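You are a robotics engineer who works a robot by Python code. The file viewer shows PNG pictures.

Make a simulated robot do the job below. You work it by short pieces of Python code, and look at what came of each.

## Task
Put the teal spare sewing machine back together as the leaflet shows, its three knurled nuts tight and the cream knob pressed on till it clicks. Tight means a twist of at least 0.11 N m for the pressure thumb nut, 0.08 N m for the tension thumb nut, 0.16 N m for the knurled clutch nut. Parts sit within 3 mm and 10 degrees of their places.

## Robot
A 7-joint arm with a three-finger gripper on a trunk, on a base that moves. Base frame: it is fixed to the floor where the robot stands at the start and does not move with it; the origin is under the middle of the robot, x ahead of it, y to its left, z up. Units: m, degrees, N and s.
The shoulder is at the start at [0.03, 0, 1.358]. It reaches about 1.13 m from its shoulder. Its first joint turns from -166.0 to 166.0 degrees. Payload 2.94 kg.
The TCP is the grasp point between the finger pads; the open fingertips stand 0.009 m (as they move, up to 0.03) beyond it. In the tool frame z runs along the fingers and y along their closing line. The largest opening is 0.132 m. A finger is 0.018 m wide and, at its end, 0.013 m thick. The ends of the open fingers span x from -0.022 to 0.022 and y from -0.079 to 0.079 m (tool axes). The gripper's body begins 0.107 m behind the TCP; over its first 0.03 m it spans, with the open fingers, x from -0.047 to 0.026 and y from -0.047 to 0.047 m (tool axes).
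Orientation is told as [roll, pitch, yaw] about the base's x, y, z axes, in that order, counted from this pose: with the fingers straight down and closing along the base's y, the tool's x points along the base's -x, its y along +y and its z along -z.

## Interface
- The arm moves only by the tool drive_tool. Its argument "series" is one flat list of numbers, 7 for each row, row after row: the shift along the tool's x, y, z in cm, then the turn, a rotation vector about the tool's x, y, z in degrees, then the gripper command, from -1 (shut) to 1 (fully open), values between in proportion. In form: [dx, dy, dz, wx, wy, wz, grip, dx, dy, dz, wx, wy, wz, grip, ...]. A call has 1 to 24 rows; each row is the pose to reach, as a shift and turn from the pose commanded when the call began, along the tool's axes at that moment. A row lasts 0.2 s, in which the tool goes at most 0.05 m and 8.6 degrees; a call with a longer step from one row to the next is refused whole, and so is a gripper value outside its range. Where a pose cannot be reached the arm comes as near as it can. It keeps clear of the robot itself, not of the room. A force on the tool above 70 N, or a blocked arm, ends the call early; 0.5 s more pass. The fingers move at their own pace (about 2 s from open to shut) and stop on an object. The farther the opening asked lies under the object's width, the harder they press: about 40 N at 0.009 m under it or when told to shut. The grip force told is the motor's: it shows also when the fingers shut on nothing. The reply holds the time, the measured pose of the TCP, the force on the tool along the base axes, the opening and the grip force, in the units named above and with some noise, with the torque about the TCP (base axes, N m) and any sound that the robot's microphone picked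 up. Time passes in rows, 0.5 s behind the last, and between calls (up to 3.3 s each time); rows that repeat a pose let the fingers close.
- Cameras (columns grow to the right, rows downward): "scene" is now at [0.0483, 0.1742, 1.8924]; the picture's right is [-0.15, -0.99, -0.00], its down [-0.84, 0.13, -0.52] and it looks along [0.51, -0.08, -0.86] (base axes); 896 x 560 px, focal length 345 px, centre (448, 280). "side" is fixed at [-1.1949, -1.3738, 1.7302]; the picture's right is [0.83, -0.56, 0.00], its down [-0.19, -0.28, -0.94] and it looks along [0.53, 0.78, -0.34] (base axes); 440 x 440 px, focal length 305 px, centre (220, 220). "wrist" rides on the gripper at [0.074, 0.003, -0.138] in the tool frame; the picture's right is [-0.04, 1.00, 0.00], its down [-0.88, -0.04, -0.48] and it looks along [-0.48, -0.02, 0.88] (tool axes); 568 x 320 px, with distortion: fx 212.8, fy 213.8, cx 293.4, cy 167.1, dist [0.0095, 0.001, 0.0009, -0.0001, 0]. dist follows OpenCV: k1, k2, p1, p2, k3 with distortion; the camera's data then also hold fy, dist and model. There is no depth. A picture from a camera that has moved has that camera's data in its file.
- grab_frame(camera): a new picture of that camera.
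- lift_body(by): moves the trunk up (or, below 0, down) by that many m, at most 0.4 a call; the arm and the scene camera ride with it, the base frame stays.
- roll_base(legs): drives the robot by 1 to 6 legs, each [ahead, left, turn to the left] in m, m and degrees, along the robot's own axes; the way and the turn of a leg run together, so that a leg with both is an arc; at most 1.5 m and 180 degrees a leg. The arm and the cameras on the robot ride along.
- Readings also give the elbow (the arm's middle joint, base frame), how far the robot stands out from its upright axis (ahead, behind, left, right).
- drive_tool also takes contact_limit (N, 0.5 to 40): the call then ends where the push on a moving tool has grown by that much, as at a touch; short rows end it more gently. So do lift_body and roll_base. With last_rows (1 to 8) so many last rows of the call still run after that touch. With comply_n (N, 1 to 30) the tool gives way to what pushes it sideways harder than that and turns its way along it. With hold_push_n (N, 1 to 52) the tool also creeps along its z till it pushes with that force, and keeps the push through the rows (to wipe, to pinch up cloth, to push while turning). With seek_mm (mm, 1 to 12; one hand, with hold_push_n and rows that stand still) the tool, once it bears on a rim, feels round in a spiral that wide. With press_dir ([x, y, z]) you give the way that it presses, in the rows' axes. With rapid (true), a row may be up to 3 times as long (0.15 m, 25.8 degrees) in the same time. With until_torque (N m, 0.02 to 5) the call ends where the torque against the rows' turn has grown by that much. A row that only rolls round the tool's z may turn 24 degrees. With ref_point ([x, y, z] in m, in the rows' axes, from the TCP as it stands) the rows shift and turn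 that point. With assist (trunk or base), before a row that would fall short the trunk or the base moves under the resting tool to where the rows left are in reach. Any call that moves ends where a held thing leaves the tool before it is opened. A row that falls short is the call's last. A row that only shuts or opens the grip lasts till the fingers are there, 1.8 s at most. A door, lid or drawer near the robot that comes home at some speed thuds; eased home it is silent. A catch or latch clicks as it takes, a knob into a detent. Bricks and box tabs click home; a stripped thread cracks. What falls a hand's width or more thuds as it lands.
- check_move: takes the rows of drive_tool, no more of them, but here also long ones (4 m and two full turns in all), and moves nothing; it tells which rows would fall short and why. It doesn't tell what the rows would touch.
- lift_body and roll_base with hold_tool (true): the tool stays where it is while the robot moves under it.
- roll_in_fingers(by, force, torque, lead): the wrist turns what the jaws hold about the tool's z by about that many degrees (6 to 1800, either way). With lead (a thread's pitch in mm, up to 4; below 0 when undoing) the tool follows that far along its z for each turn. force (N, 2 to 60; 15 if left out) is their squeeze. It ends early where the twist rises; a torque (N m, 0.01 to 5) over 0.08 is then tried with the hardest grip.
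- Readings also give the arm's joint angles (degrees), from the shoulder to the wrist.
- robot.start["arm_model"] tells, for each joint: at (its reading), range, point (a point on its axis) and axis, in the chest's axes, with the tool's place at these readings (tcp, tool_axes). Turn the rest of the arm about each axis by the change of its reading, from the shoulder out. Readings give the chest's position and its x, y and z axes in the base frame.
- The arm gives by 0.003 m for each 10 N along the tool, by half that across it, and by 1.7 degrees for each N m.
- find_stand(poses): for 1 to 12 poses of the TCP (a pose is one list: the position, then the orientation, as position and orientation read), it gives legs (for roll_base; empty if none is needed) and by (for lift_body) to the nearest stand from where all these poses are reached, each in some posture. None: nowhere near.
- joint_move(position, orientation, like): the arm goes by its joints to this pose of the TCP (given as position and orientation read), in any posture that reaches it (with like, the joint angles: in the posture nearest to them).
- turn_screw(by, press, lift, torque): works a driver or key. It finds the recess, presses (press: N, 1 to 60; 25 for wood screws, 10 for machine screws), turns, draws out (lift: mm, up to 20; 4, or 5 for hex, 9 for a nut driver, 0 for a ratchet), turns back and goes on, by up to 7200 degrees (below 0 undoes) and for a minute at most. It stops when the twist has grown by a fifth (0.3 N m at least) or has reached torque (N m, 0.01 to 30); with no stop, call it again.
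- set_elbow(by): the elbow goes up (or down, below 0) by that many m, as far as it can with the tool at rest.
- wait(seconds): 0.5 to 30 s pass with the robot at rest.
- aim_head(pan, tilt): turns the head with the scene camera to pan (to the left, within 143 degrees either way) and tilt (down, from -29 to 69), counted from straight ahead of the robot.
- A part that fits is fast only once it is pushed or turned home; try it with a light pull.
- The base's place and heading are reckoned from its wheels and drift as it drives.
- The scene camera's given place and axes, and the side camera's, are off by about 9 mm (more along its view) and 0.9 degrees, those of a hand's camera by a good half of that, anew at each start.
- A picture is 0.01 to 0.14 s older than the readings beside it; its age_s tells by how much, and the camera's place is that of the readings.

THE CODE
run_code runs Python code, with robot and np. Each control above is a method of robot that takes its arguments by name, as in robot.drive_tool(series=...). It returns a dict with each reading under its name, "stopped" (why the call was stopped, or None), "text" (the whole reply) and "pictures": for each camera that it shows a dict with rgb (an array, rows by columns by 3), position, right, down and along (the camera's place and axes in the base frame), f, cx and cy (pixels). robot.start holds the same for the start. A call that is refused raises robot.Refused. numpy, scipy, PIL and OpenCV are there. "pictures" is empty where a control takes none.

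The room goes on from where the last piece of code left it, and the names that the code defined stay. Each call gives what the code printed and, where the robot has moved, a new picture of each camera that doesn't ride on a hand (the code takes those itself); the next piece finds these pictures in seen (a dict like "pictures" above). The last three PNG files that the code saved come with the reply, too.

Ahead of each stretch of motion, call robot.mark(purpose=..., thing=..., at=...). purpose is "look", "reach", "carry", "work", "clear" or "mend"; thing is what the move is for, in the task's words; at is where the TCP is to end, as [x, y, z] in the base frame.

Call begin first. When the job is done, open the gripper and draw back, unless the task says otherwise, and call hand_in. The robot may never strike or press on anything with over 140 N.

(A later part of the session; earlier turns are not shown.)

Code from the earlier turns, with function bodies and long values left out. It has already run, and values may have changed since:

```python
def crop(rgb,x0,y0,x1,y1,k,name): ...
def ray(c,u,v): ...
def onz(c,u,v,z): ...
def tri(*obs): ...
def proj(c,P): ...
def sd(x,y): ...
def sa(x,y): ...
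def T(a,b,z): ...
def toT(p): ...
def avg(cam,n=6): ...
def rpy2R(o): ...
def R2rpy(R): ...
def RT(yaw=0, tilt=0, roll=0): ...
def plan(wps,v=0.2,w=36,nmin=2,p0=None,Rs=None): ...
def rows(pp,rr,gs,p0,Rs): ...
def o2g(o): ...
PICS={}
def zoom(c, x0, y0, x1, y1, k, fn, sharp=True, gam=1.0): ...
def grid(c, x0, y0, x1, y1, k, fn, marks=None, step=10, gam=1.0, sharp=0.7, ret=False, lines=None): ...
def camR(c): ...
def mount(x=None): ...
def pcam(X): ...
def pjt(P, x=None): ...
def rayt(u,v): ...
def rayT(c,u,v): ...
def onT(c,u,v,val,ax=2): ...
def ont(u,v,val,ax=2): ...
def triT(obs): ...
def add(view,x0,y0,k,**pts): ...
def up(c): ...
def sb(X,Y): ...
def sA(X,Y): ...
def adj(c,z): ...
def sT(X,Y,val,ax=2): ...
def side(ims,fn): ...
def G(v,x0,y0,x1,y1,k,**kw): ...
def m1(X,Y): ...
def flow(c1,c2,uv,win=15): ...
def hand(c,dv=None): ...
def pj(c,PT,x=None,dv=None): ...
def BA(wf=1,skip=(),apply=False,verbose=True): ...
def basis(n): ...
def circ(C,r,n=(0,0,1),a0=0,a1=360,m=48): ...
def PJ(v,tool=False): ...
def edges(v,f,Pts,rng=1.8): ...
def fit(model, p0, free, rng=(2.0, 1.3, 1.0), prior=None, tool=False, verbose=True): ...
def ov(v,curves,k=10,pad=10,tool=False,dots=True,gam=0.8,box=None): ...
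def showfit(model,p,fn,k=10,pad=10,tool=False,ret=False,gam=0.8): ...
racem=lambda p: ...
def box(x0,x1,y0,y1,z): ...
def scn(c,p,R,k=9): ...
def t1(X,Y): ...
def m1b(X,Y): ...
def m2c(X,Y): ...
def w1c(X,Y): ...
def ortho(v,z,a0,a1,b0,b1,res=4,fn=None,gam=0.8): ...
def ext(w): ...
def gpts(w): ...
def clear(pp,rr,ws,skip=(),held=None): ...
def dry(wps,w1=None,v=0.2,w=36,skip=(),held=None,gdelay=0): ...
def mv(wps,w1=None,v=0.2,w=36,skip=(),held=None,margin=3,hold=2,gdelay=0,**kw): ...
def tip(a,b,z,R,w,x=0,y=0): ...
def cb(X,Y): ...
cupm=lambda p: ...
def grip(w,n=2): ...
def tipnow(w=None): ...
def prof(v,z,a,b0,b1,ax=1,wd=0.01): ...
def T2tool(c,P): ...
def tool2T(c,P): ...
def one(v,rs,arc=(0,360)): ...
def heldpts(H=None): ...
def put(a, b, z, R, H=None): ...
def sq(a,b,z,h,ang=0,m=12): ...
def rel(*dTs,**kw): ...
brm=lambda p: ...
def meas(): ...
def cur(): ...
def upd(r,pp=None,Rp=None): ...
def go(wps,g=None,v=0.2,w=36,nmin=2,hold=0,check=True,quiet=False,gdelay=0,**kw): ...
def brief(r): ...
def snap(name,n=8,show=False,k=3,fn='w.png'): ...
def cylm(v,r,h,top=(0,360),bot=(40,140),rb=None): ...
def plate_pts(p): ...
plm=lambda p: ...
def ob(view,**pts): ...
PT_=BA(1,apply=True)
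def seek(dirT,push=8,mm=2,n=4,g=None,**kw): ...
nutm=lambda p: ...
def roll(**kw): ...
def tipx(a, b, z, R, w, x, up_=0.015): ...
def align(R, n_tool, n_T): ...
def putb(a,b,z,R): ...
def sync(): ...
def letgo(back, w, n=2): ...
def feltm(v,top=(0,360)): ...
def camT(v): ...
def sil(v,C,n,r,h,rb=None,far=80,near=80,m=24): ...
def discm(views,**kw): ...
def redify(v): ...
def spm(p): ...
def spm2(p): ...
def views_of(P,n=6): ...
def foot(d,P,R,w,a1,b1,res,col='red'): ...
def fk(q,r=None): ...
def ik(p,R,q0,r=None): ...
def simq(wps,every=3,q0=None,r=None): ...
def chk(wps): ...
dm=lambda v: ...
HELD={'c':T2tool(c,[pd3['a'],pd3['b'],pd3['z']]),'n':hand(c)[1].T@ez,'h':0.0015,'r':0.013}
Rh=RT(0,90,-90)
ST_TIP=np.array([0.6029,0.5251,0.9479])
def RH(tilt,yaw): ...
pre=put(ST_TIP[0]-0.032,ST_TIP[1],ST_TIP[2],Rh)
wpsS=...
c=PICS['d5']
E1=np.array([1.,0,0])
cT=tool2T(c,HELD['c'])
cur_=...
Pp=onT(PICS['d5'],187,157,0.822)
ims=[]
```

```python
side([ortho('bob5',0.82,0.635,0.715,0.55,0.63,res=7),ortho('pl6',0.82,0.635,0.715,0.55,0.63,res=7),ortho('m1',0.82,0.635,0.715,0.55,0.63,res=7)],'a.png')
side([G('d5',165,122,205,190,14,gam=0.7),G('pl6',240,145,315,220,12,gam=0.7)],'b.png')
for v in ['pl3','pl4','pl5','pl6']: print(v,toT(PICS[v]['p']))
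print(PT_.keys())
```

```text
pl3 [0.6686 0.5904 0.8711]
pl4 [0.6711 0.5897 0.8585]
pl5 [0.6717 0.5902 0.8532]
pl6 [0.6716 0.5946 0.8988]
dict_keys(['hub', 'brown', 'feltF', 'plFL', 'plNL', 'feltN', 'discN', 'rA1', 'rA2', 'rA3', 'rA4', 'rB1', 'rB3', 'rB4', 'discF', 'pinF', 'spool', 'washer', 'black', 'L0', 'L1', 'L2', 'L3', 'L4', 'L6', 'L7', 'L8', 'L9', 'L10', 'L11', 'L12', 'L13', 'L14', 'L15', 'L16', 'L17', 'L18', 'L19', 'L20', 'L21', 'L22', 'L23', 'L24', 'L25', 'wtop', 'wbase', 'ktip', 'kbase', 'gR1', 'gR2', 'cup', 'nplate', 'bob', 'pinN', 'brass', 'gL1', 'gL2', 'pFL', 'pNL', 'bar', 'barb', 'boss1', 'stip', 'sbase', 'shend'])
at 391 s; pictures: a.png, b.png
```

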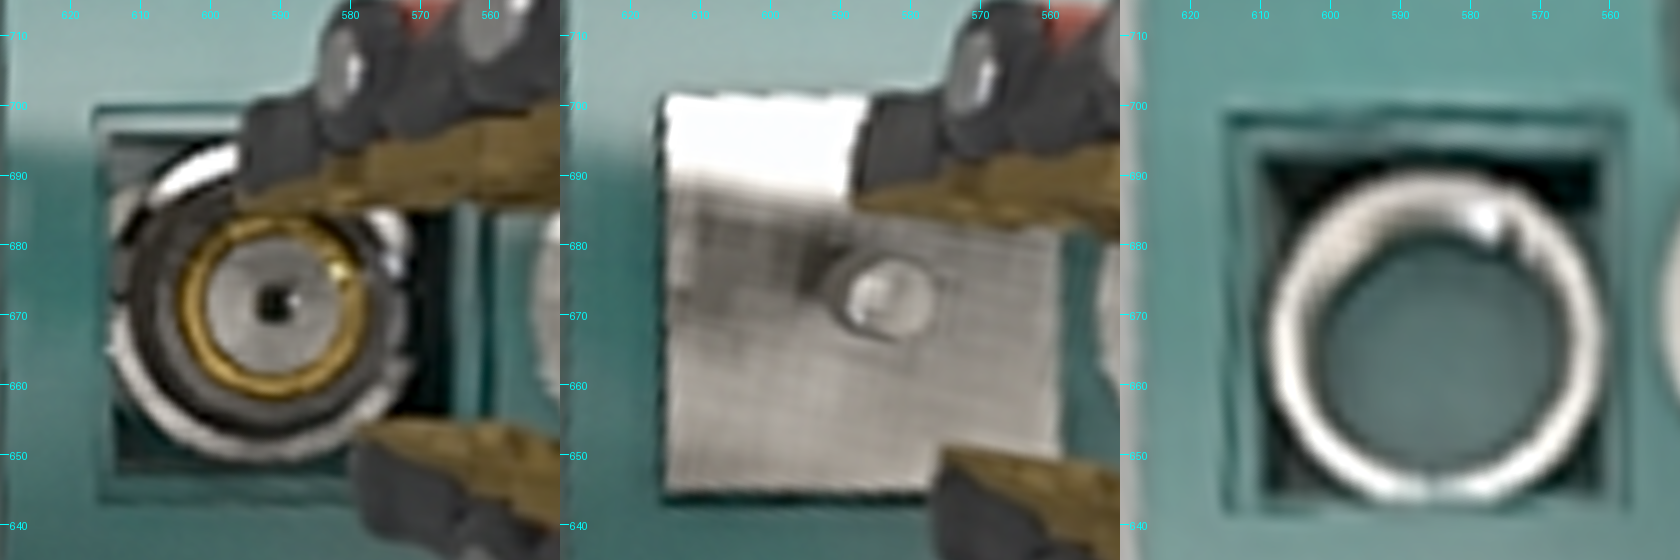

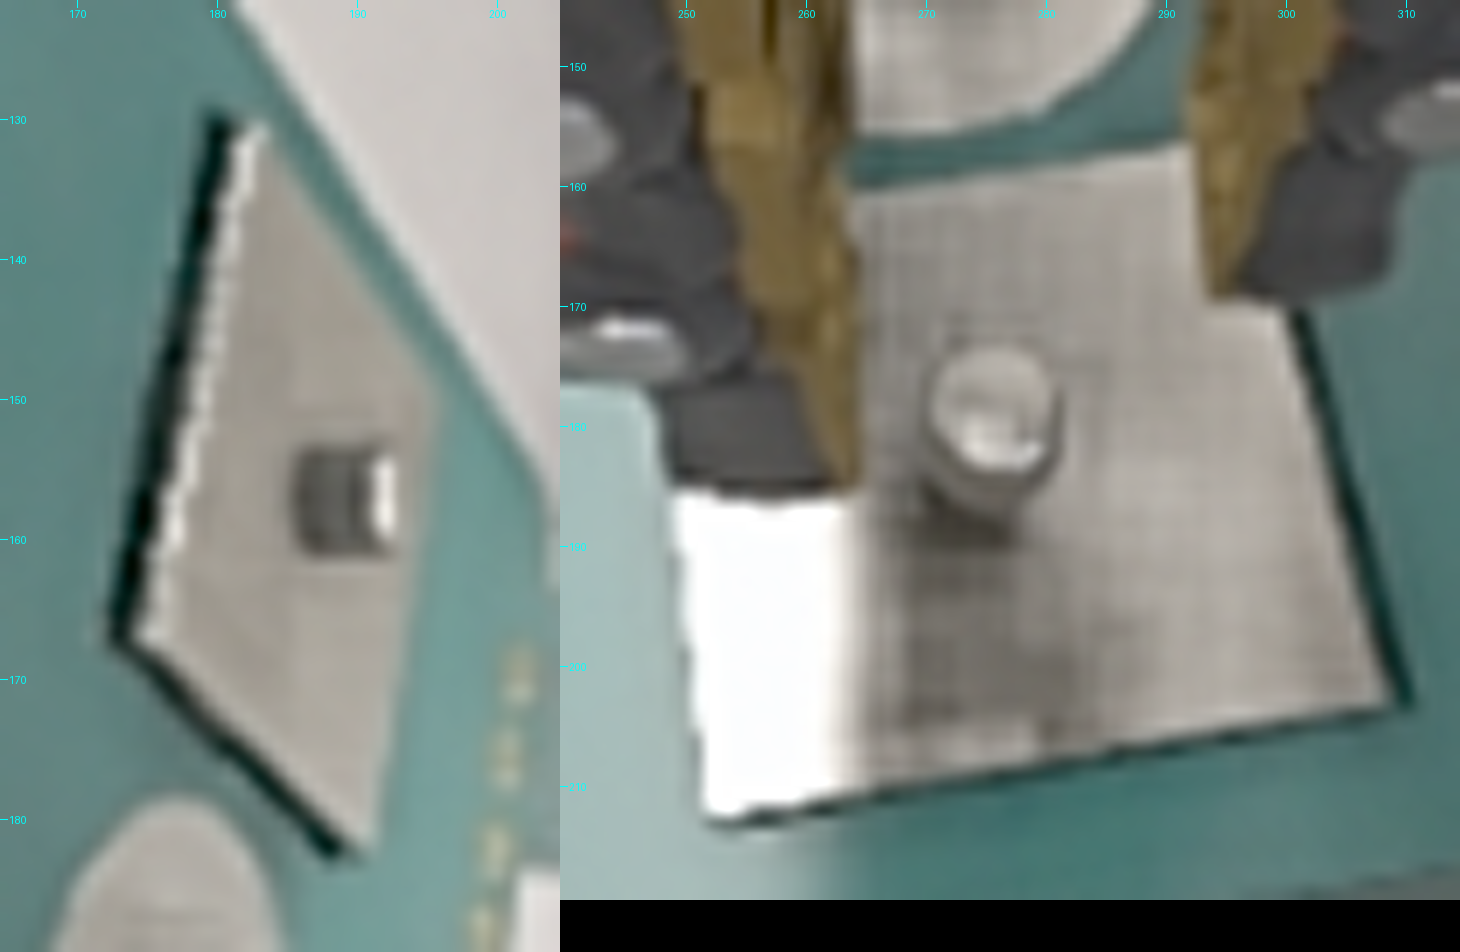

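```python
print({k:PT_[k].round(4) for k in ['plFL','plNL','pFL','pNL','nplate','gL1','gL2','gR1','gR2']})
Pt=(PT_['plFL']+PT_['plNL'])/2+[0,-0.028,0]
print(views_of(Pt,14))
ims=[]
for v in ['pl1','pl2','bob1','cup2','br2','leafR']:
    u=pj(PICS[v],Pt[None])[0]; d=np.linalg.norm(camT(v)-Pt); s=0.047/d*213
    print(v,camT(v),u,d)
    ims.append(G(v,u[0]-s,u[1]-s,u[0]+s,u[1]+s,max(1,int(620/(2*s))),gam=0.8))
side(ims[:3],'a.png'); side(ims[3:],'b.png')
```

```text
{'plFL': array([ 0.8531, -0.1326,  0.7833]), 'plNL': array([ 0.7961, -0.1345,  0.7848]), 'pFL': array([0.6991, 0.6153, 0.8198]), 'pNL': array([0.6426, 0.6149, 0.8196]), 'nplate': array([0.6702, 0.5268, 0.8179]), 'gL1': array([0.5993, 0.6085, 0.8193]), 'gL2': array([0.5954, 0.6081, 0.8195]), 'gR1': array([0.6009, 0.2837, 0.8181]), 'gR2': array([0.5973, 0.2835, 0.8176])}
[(0.166, 'fe6', [312.0, 238.0]), (0.166, 'fe7', [314.0, 238.0]), (0.184, 'pl2', [279.0, 164.0]), (0.192, 'fe5', [310.0, 239.0]), (0.208, 'fe2', [188.0, 143.0]), (0.215, 'pl1', [280.0, 180.0]), (0.23, 'fe1', [196.0, 157.0]), (0.292, 'br3', [157.0, 88.0]), (0.299, 'bob2', [315.0, 60.0]), (0.309, 'br1', [167.0, 105.0]), (0.309, 'br2', [167.0, 105.0]), (0.317, 'bob1', [312.0, 82.0]), (0.338, 'pin2', [383.0, 71.0]), (0.338, 'pin3', [383.0, 71.0])]
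pl1 [ 0.8287 -0.0646  0.9765] [280.0705 180.2301] 0.2154717856998291
pl2 [ 0.8274 -0.0674  0.9418] [278.9694 164.0746] 0.18373491537566022
bob1 [0.9476 0.0599 0.9748] [312.3933  82.2182] 0.31703944805154455
cup2 [0.6688 0.157  0.9495] [158.6658  40.6506] 0.39127835698133484
br2 [0.6967 0.0469 0.9727] [167.4826 105.4319] 0.30881932374529786
leafR [0.7035 0.3459 1.1029] [621.1068 232.345 ] 0.6113774669648219
Traceback (most recent call last):
  File "code138", line 8, in <module>
    ims.append(G(v,u[0]-s,u[1]-s,u[0]+s,u[1]+s,max(1,int(620/(2*s))),gam=0.8))
               ~^^^^^^^^^^^^^^^^^^^^^^^^^^^^^^^^^^^^^^^^^^^^^^^^^^^^^^^^^^^^^
  File "code20", line 6, in G
    def G(v,x0,y0,x1,y1,k,**kw): return grid(PICS[v] if isinstance(v,str) else v,x0,y0,x1,y1,k,None,ret=True,**kw)
                                        ~~~~^^^^^^^^^^^^^^^^^^^^^^^^^^^^^^^^^^^^^^^^^^^^^^^^^^^^^^^^^^^^^^^^^^^^^^
  File "code11", line 9, in grid
    o=Image.fromarray(np.clip(cv2.resize(im[y0:y1,x0:x1],None,fx=k,fy=k,interpolation=cv2.INTER_CUBIC),0,255).astype(np.uint8))
                              ~~~~~~~~~~^^^^^^^^^^^^^^^^^^^^^^^^^^^^^^^^^^^^^^^^^^^^^^^^^^^^^^^^^^^^^^
cv2.error: OpenCV(4.12.0) /io/opencv/modules/imgproc/src/resize.cpp:4208: error: (-215:Assertion failed) !ssize.empty() in function 'resize'
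at 391 s; pictures: none, as the robot has not moved
```

```python
ims=[]
for v in ['pl2','fe2','bob2','br3','pin2','cup2']:
    u=pj(PICS[v],Pt[None])[0]; d=np.linalg.norm(camT(v)-Pt); s=0.047/d*213
    ims.append(G(v,u[0]-s,max(0,u[1]-s),u[0]+s,u[1]+s,max(1,int(620/(2*s))),gam=0.8))
side(ims[:3],'a.png'); side(ims[3:],'b.png')
for v in ['pl2','pl3','pl4','pl5']: print(v,toT(PICS[v]['p']),PICS[v]['open'])
```

```text
pl2 [ 0.8251 -0.1594  0.8174] 0.0107
pl3 [0.6686 0.5904 0.8711] 0.0104
pl4 [0.6711 0.5897 0.8585] 0.0104
pl5 [0.6717 0.5902 0.8532] 0.0104
at 391 s; pictures: a.png, b.png
```

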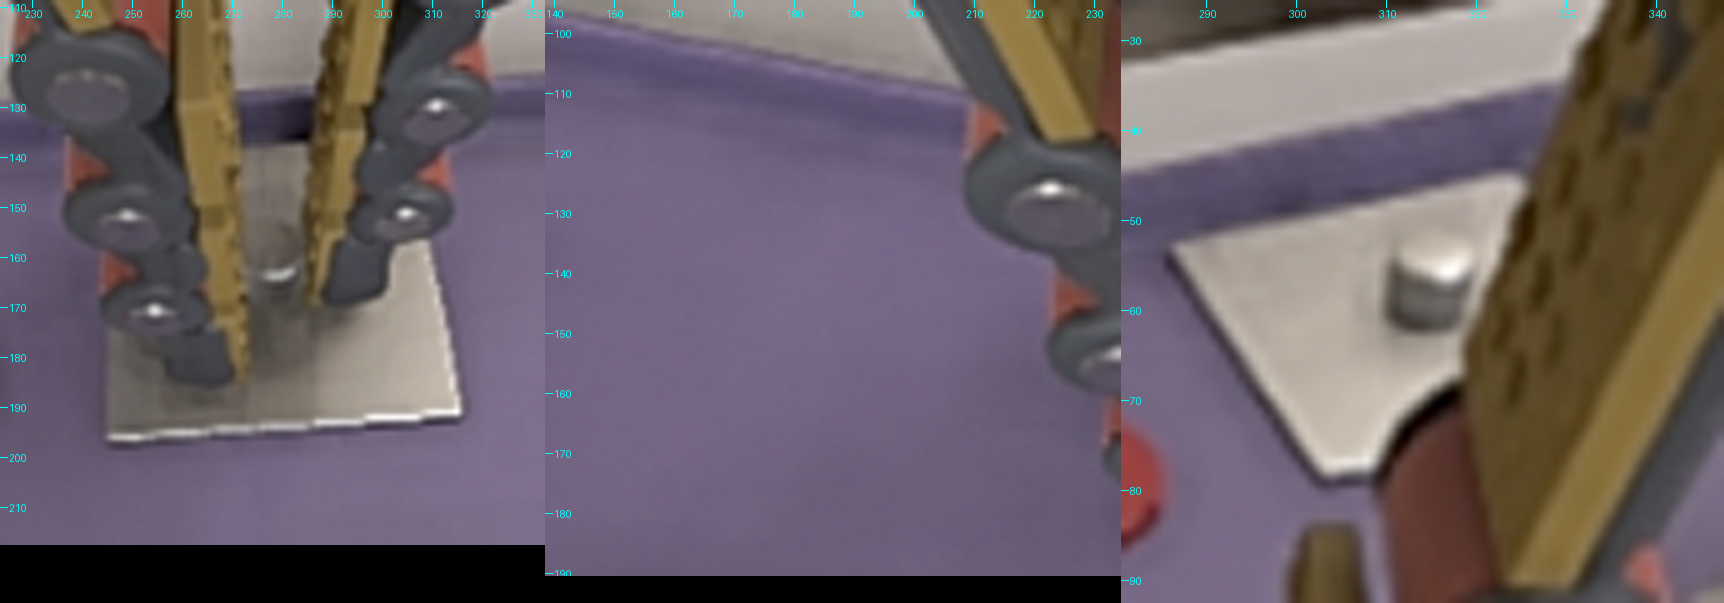

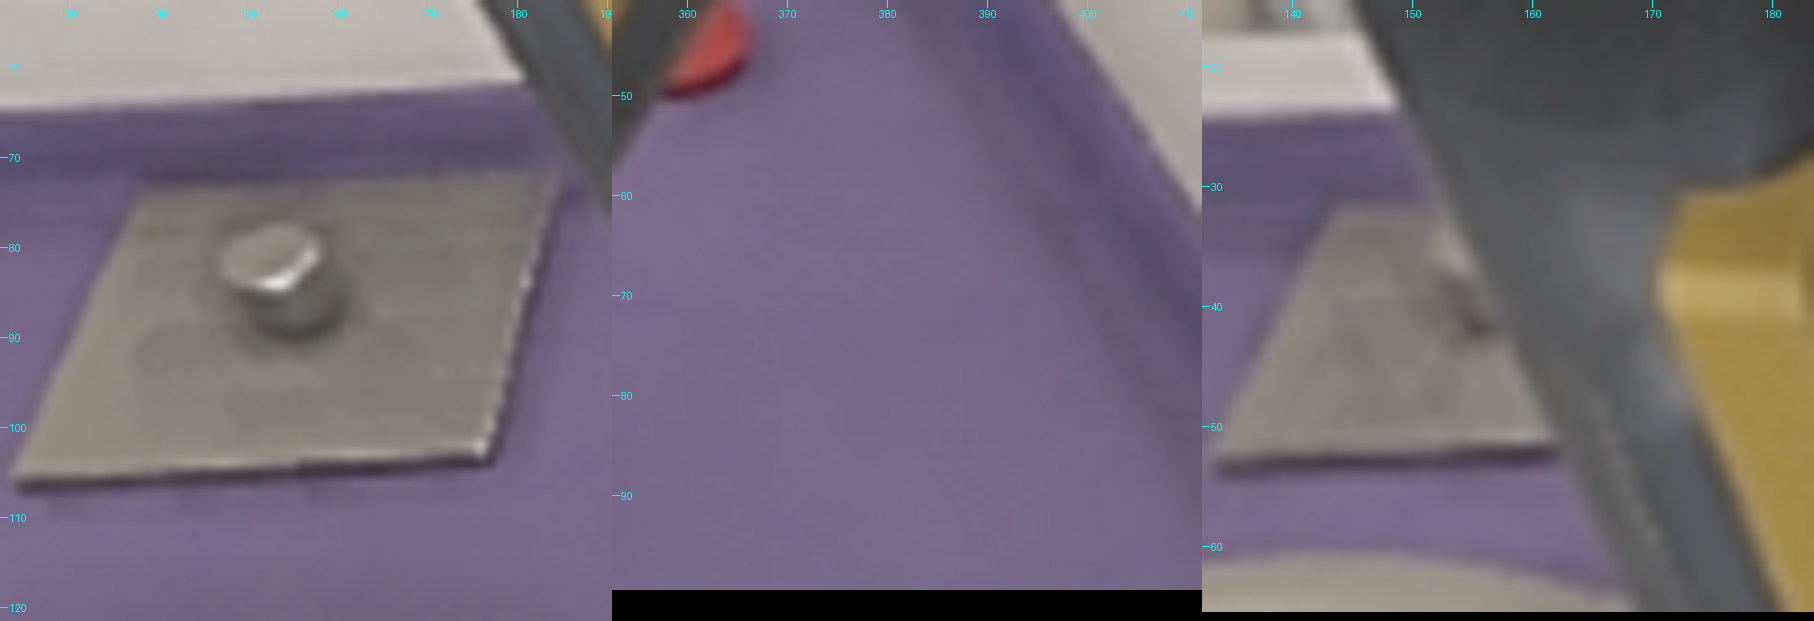

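```python
box_=(0.585,0.76,0.485,0.635)
ims=[ortho(v,0.8195,*box_,res=4) for v in ['d5','pl6','bob5']]
side(ims,'a.png')
ims=[ortho(v,0.8195,*box_,res=4) for v in ['m1','fe4','n5']]
side(ims,'b.png')
for v in ['d5','pl6','bob5','m1','fe4','n5']: print(v,camT(v))
```

```text
d5 [0.4061 0.4461 0.9419]
pl6 [0.6885 0.6853 1.0231]
bob5 [0.6779 0.6892 1.0093]
m1 [0.503  0.5366 1.1492]
fe4 [0.5417 0.4541 1.1424]
n5 [0.6062 0.4887 1.2079]
at 391 s; pictures: a.png, b.png
```

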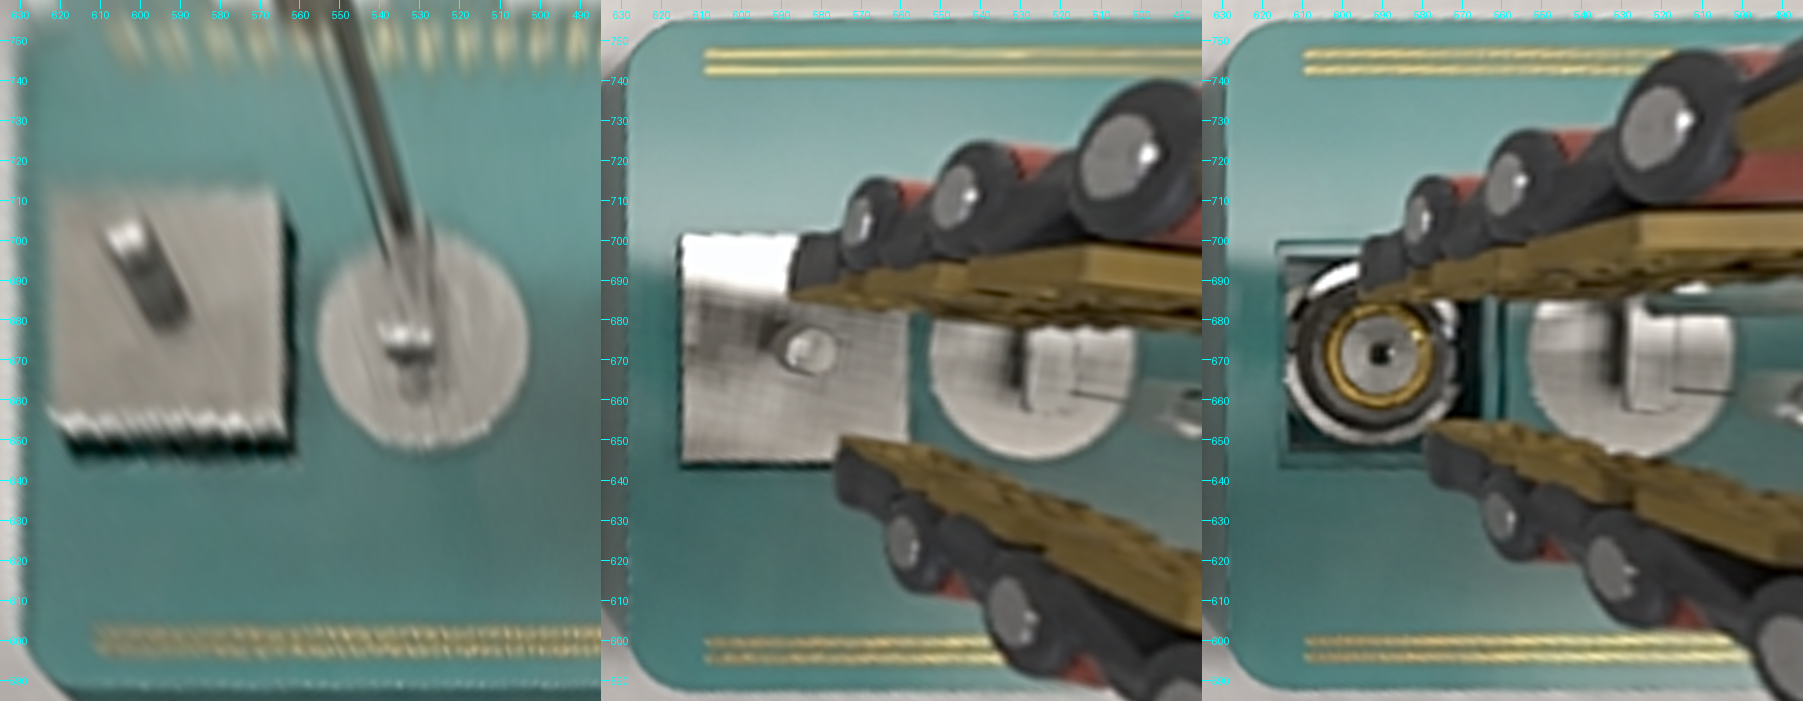

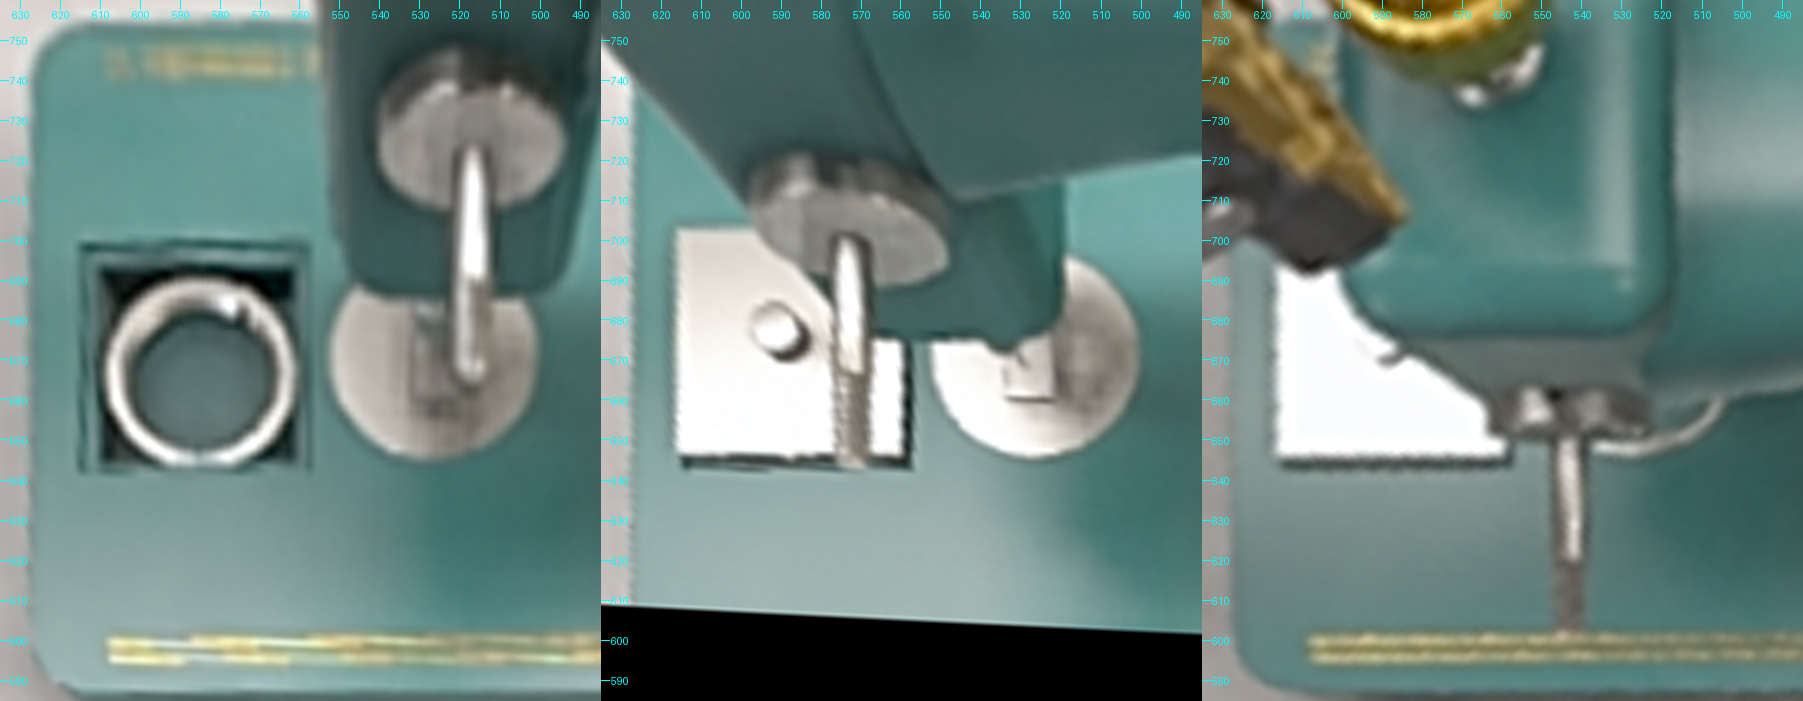

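```python
box_=(0.635,0.71,0.55,0.625)
ims=[ortho(v,0.8195,*box_,res=8,gam=0.6) for v in ['race2','race3','br6']]
side(ims,'a.png')
ims=[ortho(v,0.8195,*box_,res=8,gam=0.6) for v in ['br5','bob4','m2']]
side(ims,'b.png')
for v in ['race2','race3','br6','br5','bob4','m2']: print(v,camT(v))
```

```text
race2 [0.6764 0.6848 0.9726]
race3 [0.6754 0.6876 1.014 ]
br6 [0.6779 0.6902 1.0109]
br5 [0.6777 0.6859 0.9696]
bob4 [0.6777 0.6849 0.969 ]
m2 [0.4991 0.3021 1.0967]
at 391 s; pictures: a.png, b.png
```

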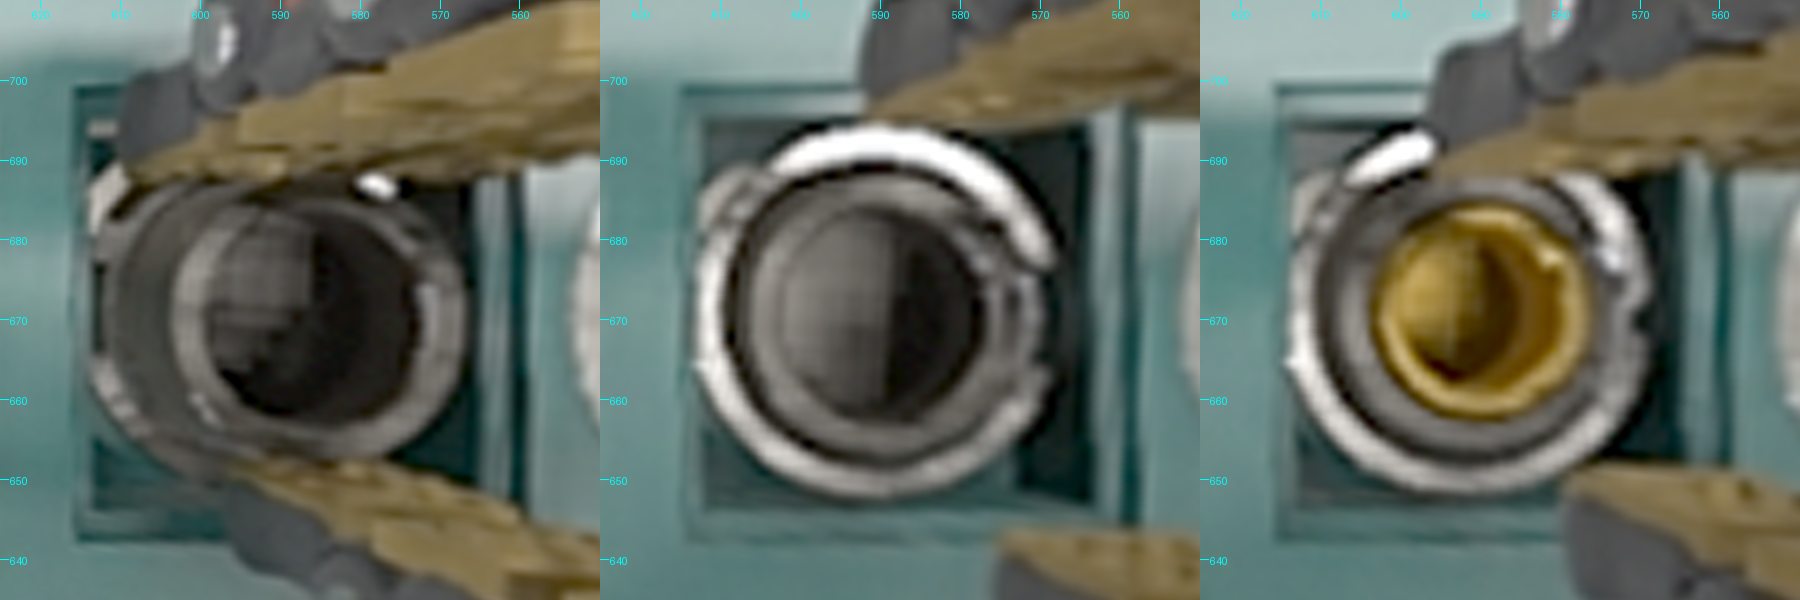

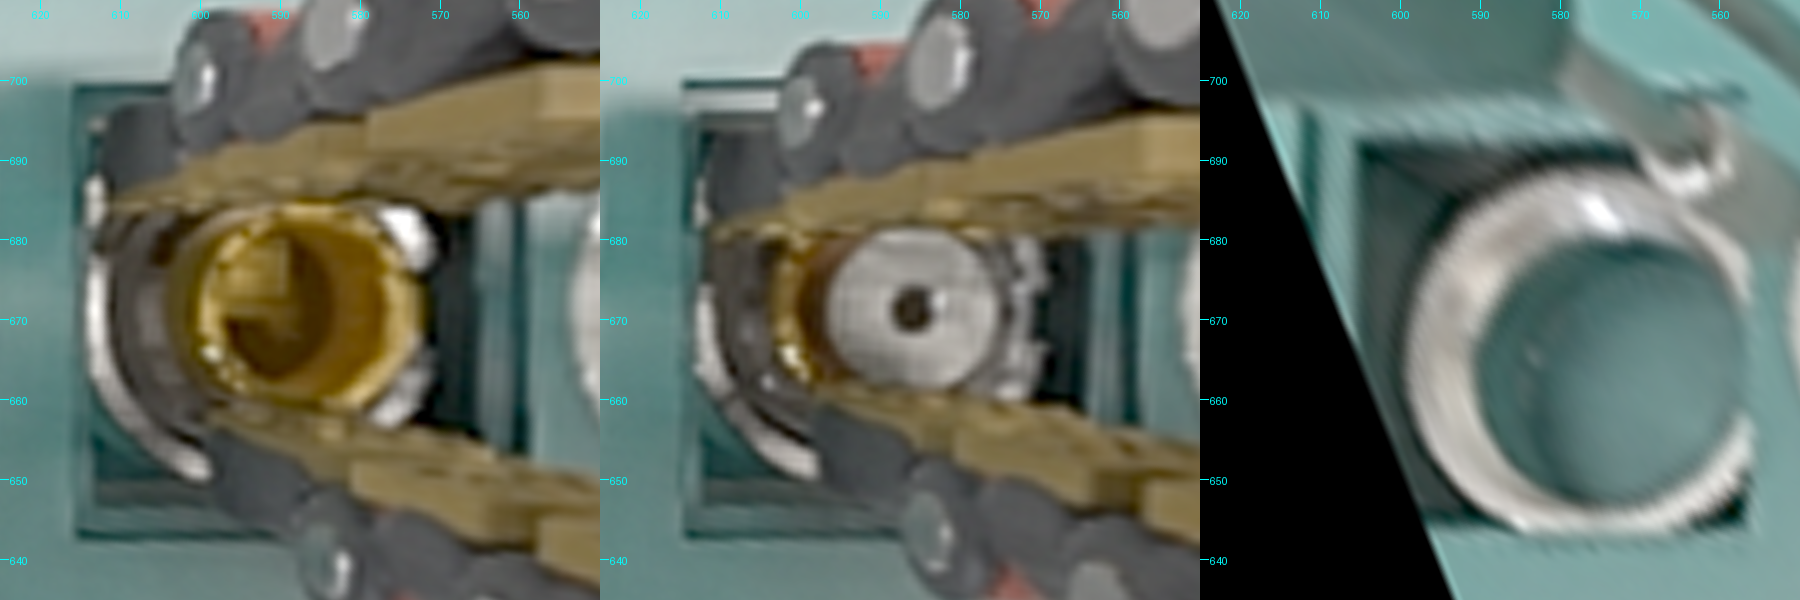

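```python
def bossm(vs,arc=(0,360)):
    return lambda p:[(v,circ([p['a'],p['b'],p['z']],p['ro'],E1,*arc)) for v in vs]
pb=fit(bossm(['d5']),dict(a=0.6382,b=0.5257,z=0.9498,ro=0.014),['b','z','ro'],rng=(1.5,1.0,1.0))
print(onT(PICS['d5'],278.4,187.3,0.6382,0),onT(PICS['d5'],279.2,176.0,0.6029,0))
ims=[showfit(bossm(['d5']),pb,None,k=14,ret=True)[0]]
for v in ['m1','fe4','so4']:
    ims.append(ov(v,[circ([0.6382,0.5249,0.9472],pb['ro'],E1),circ(ST_TIP,0.0025,E1,m=12)],k=8,pad=8))
print([i.size for i in ims]); side(ims,'a.png')
```

```text
{'a': 0.6382, 'b': 0.5267, 'z': 0.95, 'ro': 0.0139} rms px 0.34
[0.6382 0.5269 0.9495] [0.6029 0.5262 0.9497]
[(630, 602), (320, 416), (376, 536), (320, 392)]
at 391 s; pictures: a.png
```

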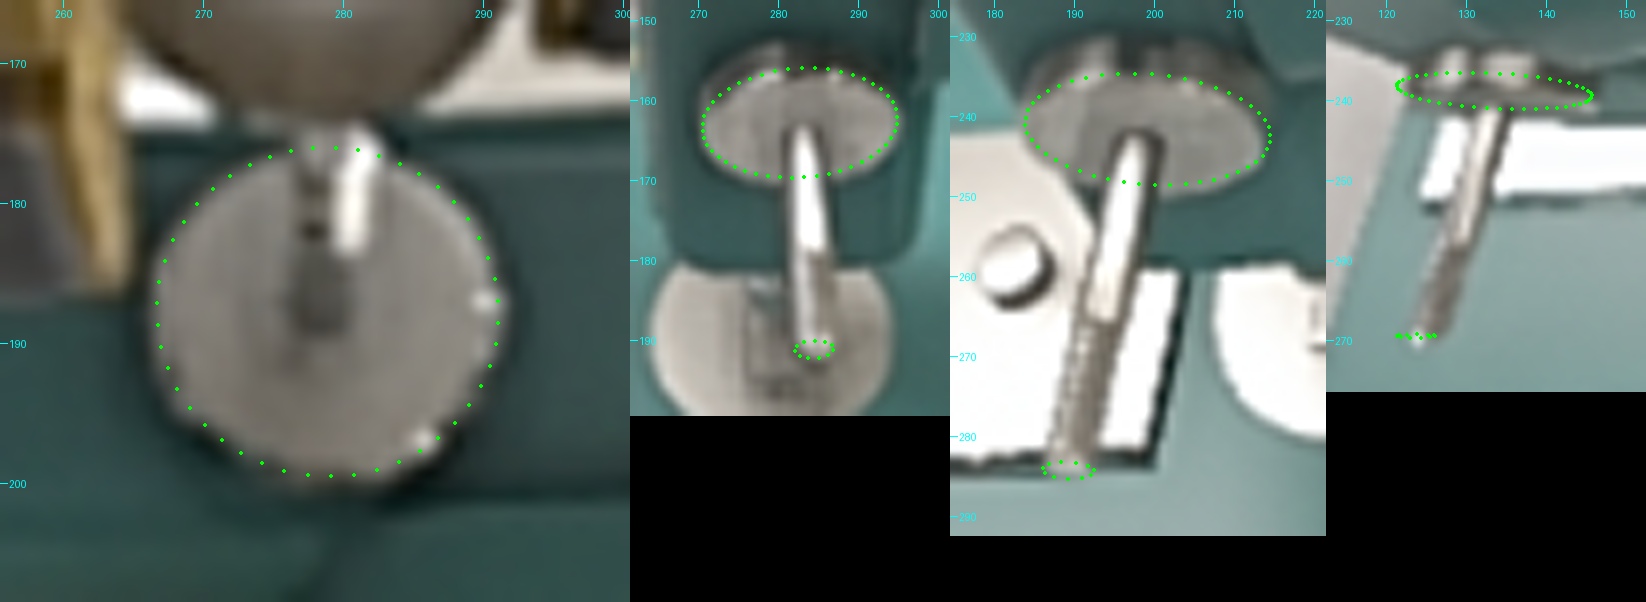

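```python
HELD['c']=ont(c,277.8,160.4,0.0295,2); print(HELD['c'])
HELD['b']=HELD['c']-HELD['n']*0.0015
tg=put(0.5975,0.5265,0.9498,Rh)
r=go([(tg-T(0.008,0,0),Rh),(tg,Rh)],v=0.04,hold=3,check=False)
c=snap('d6'); cT=tool2T(c,HELD['c']); print(cT)
def studov(v,k=16,box=(252,138,304,198),extra=[]):
    c=PICS[v]
    cur_=[circ([0.6382,0.5267,0.950],0.0139,E1),circ([0.6029,0.5265,0.9498],0.0025,E1,m=12)]+extra
    return [ov(v,cur_,k=k,box=box),G(v,*box,k,gam=0.8)]
side(studov('d6'),'a.png')
```

```text
Traceback (most recent call last):
  File "code143", line 1, in <module>
    HELD['c']=ont(c,277.8,160.4,0.0295,2); print(HELD['c'])
              ~~~^^^^^^^^^^^^^^^^^^^^^^^^
TypeError: ont() takes from 3 to 4 positional arguments but 5 were given
at 391 s; pictures: none, as the robot has not moved
```

```python
def ontz(c,u,v,z):
    o,d=rayT(c,u,v); a=T2tool(c,o); b=T2tool(c,o+d)-a; return a+b*(z-a[2])/b[2]
HELD['c']=ontz(c,277.8,160.4,0.0295); print(HELD['c'])
HELD['b']=HELD['c']-HELD['n']*0.0015
tg=put(0.5975,0.5265,0.9498,Rh)
r=go([(tg-T(0.008,0,0),Rh),(tg,Rh)],v=0.04,hold=3,check=False)
c=snap('d6'); cT=tool2T(c,HELD['c']); print(cT)
def studov(v,k=16,box=(252,138,304,198),extra=[]):
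    c=PICS[v]
    cur_=[circ([0.6382,0.5267,0.950],0.0139,E1),circ([0.6029,0.5265,0.9498],0.0025,E1,m=12)]+extra
    return [ov(v,cur_,k=k,box=box),G(v,*box,k,gam=0.8)]
side(studov('d6'),'a.png')
```

```text
[-0.0006  0.0003  0.0295]
t 392.6 T [0.5696 0.524  0.9508] rpy [-89.9, 0.1, 68.7] FT [ 0.  -0.3 -0.3] MT [0.   0.02 0.01] open 0.0248 gf 6.6 q [-54.6, 6.8, 71.0, 71.9, -102.2, 83.1, 60.7] elb [0.24 0.28 1.28]
snap d6 cam-tcp [-2.   0.4 -1.3] est-cmd [-0.2 -0.8 -0.3] tip [0.5987 0.5242 0.9501]
[0.5981 0.5247 0.9498]
at 393 s; pictures: scene, side, a.png
```

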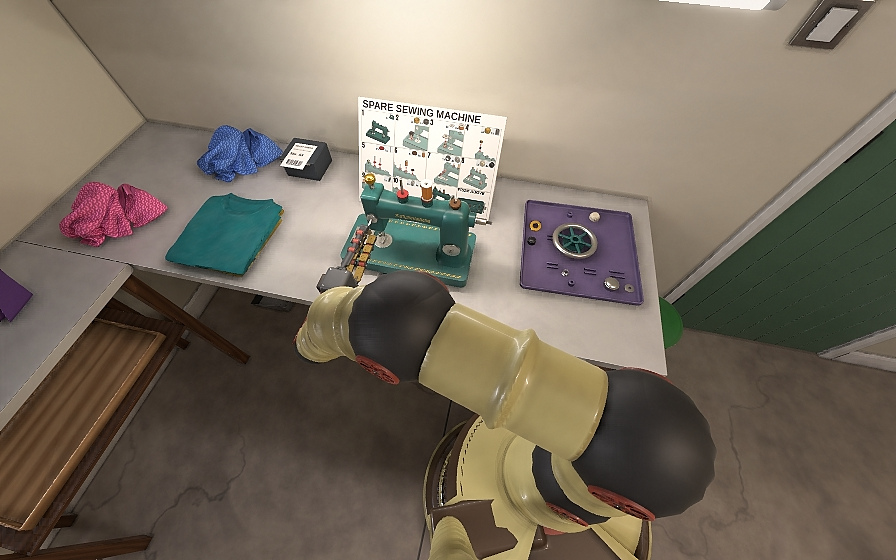

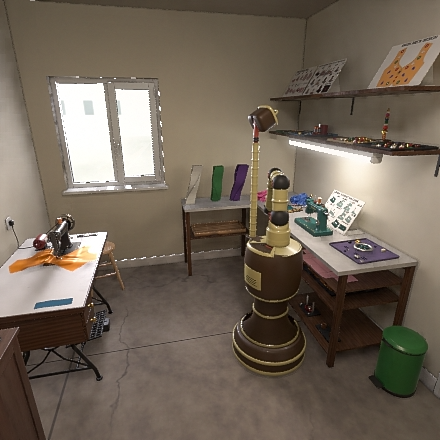

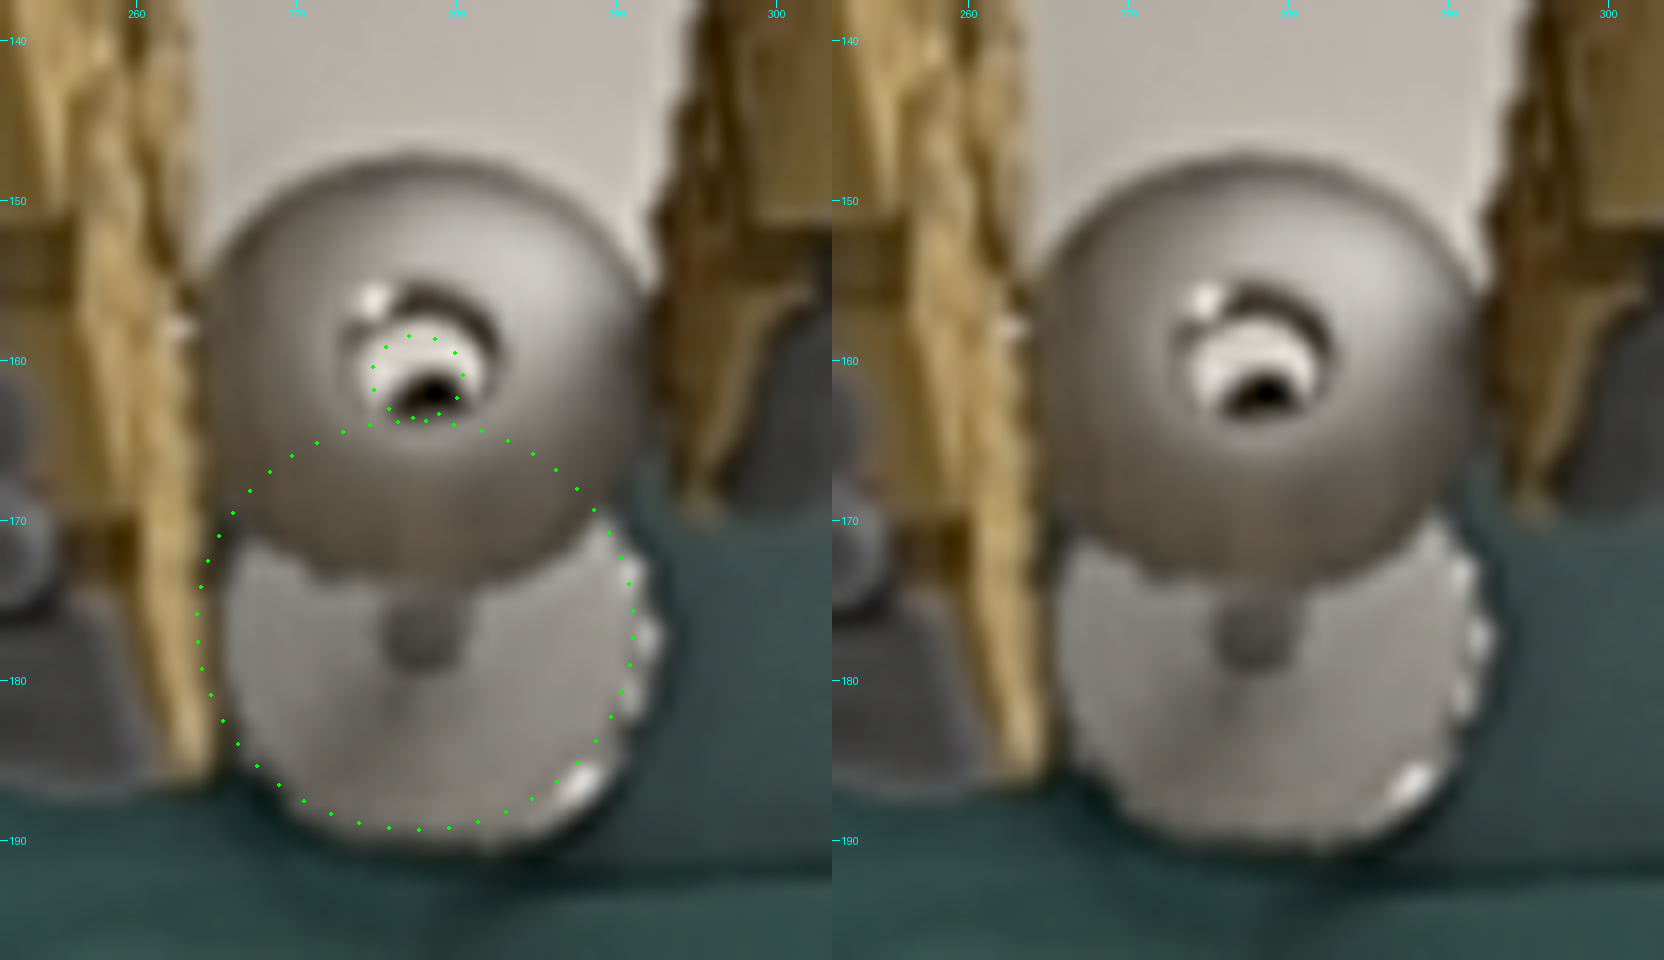

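```python
r=rel((0.002,0.0008,0.0009),(0.012,0.0009,0.0010),(0.041,0.0012,0.0012),v=0.018,contact_limit=2.5,hold=2)
c=snap('d7'); cT=tool2T(c,HELD['c']); print(cT)
side(studov('d7',box=(252,130,304,190)),'a.png')
```

```text
t 394.9 T [0.5934 0.5245 0.9504] rpy [-89.9, 0.1, 68.7] FT [-0.  -0.4 -0.9] MT [-0.04  0.04  0.  ] open 0.0248 gf 6.1 q [-52.1, 7.5, 70.5, 71.1, -104.4, 81.6, 60.4] elb [0.25 0.28 1.29]
   >> stopped in row 9: the force on the tool changed by as much as was asked; the commanded pose now lies on the row's line, as far along as the tool got
snap d7 cam-tcp [-1.6 -0.5  0. ] est-cmd [-0.8 -0.2  0. ] tip [0.6227 0.5242 0.9504]
[0.6221 0.5247 0.9501]
at 395 s; pictures: scene, side, a.png
```

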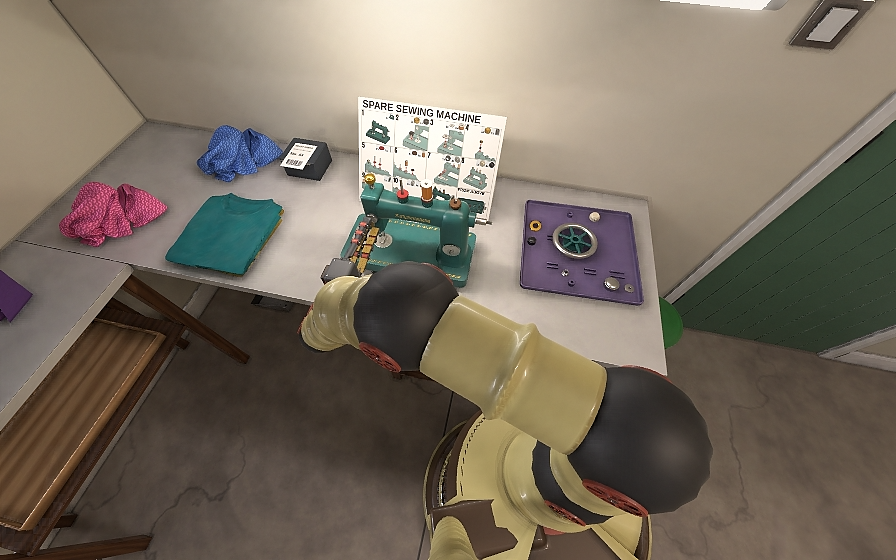

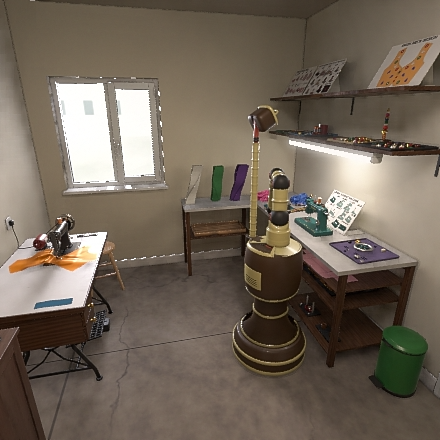

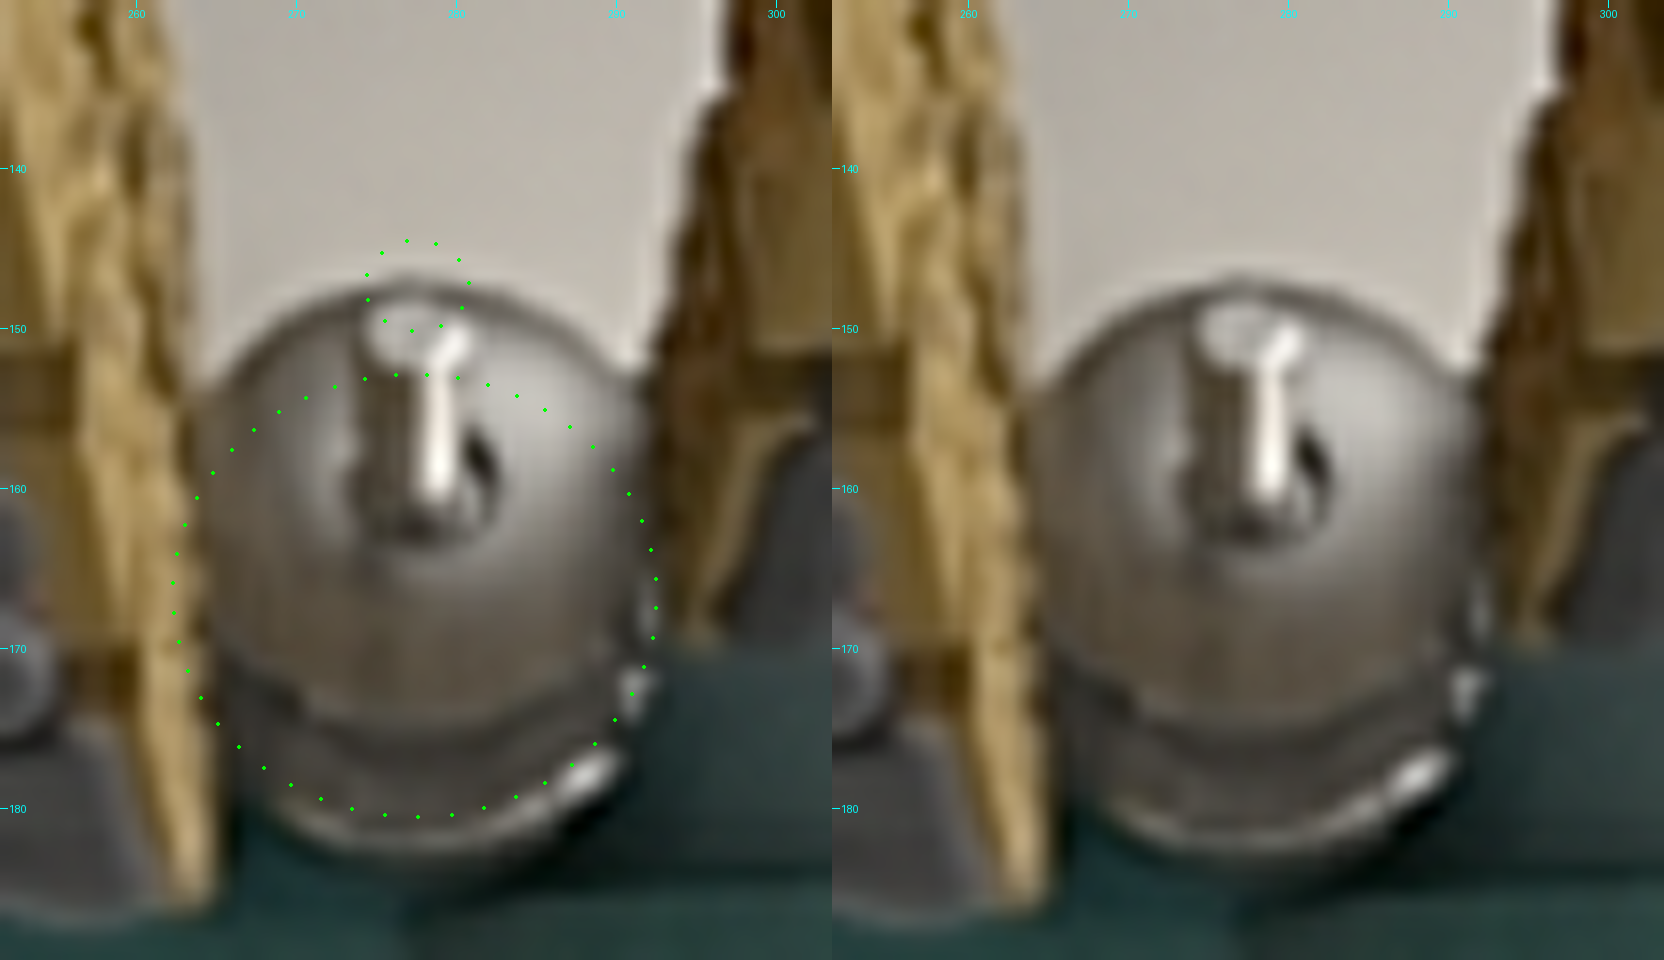

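```python
r=rel((0.003,0.0,-0.0007),(0.021,0.0,-0.0007),v=0.015,contact_limit=4.5,hold=2)
c=snap('d8'); cT=tool2T(c,HELD['c']); print(cT)
side(studov('d8',box=(252,126,304,186)),'a.png')
```

```text
t 397.0 T [0.6062 0.5247 0.9494] rpy [-90.0, 0.0, 68.5] FT [ 0.6 -0.1 -0.1] MT [-0.01 -0.01 -0.03] open 0.0248 gf 6.4 q [-50.7, 8.3, 70.2, 70.4, -105.5, 81.0, 60.4] elb [0.26 0.28 1.29]
   >> stopped in row 8: the force on the tool changed by as much as was asked; the commanded pose now lies on the row's line, as far along as the tool got
snap d8 cam-tcp [-2.1  1.6 -1.8] est-cmd [-1.1  0.8 -0.9] tip [0.6353 0.5254 0.9485]
[0.6346 0.526  0.9482]
at 397 s; pictures: scene, side, a.png
```

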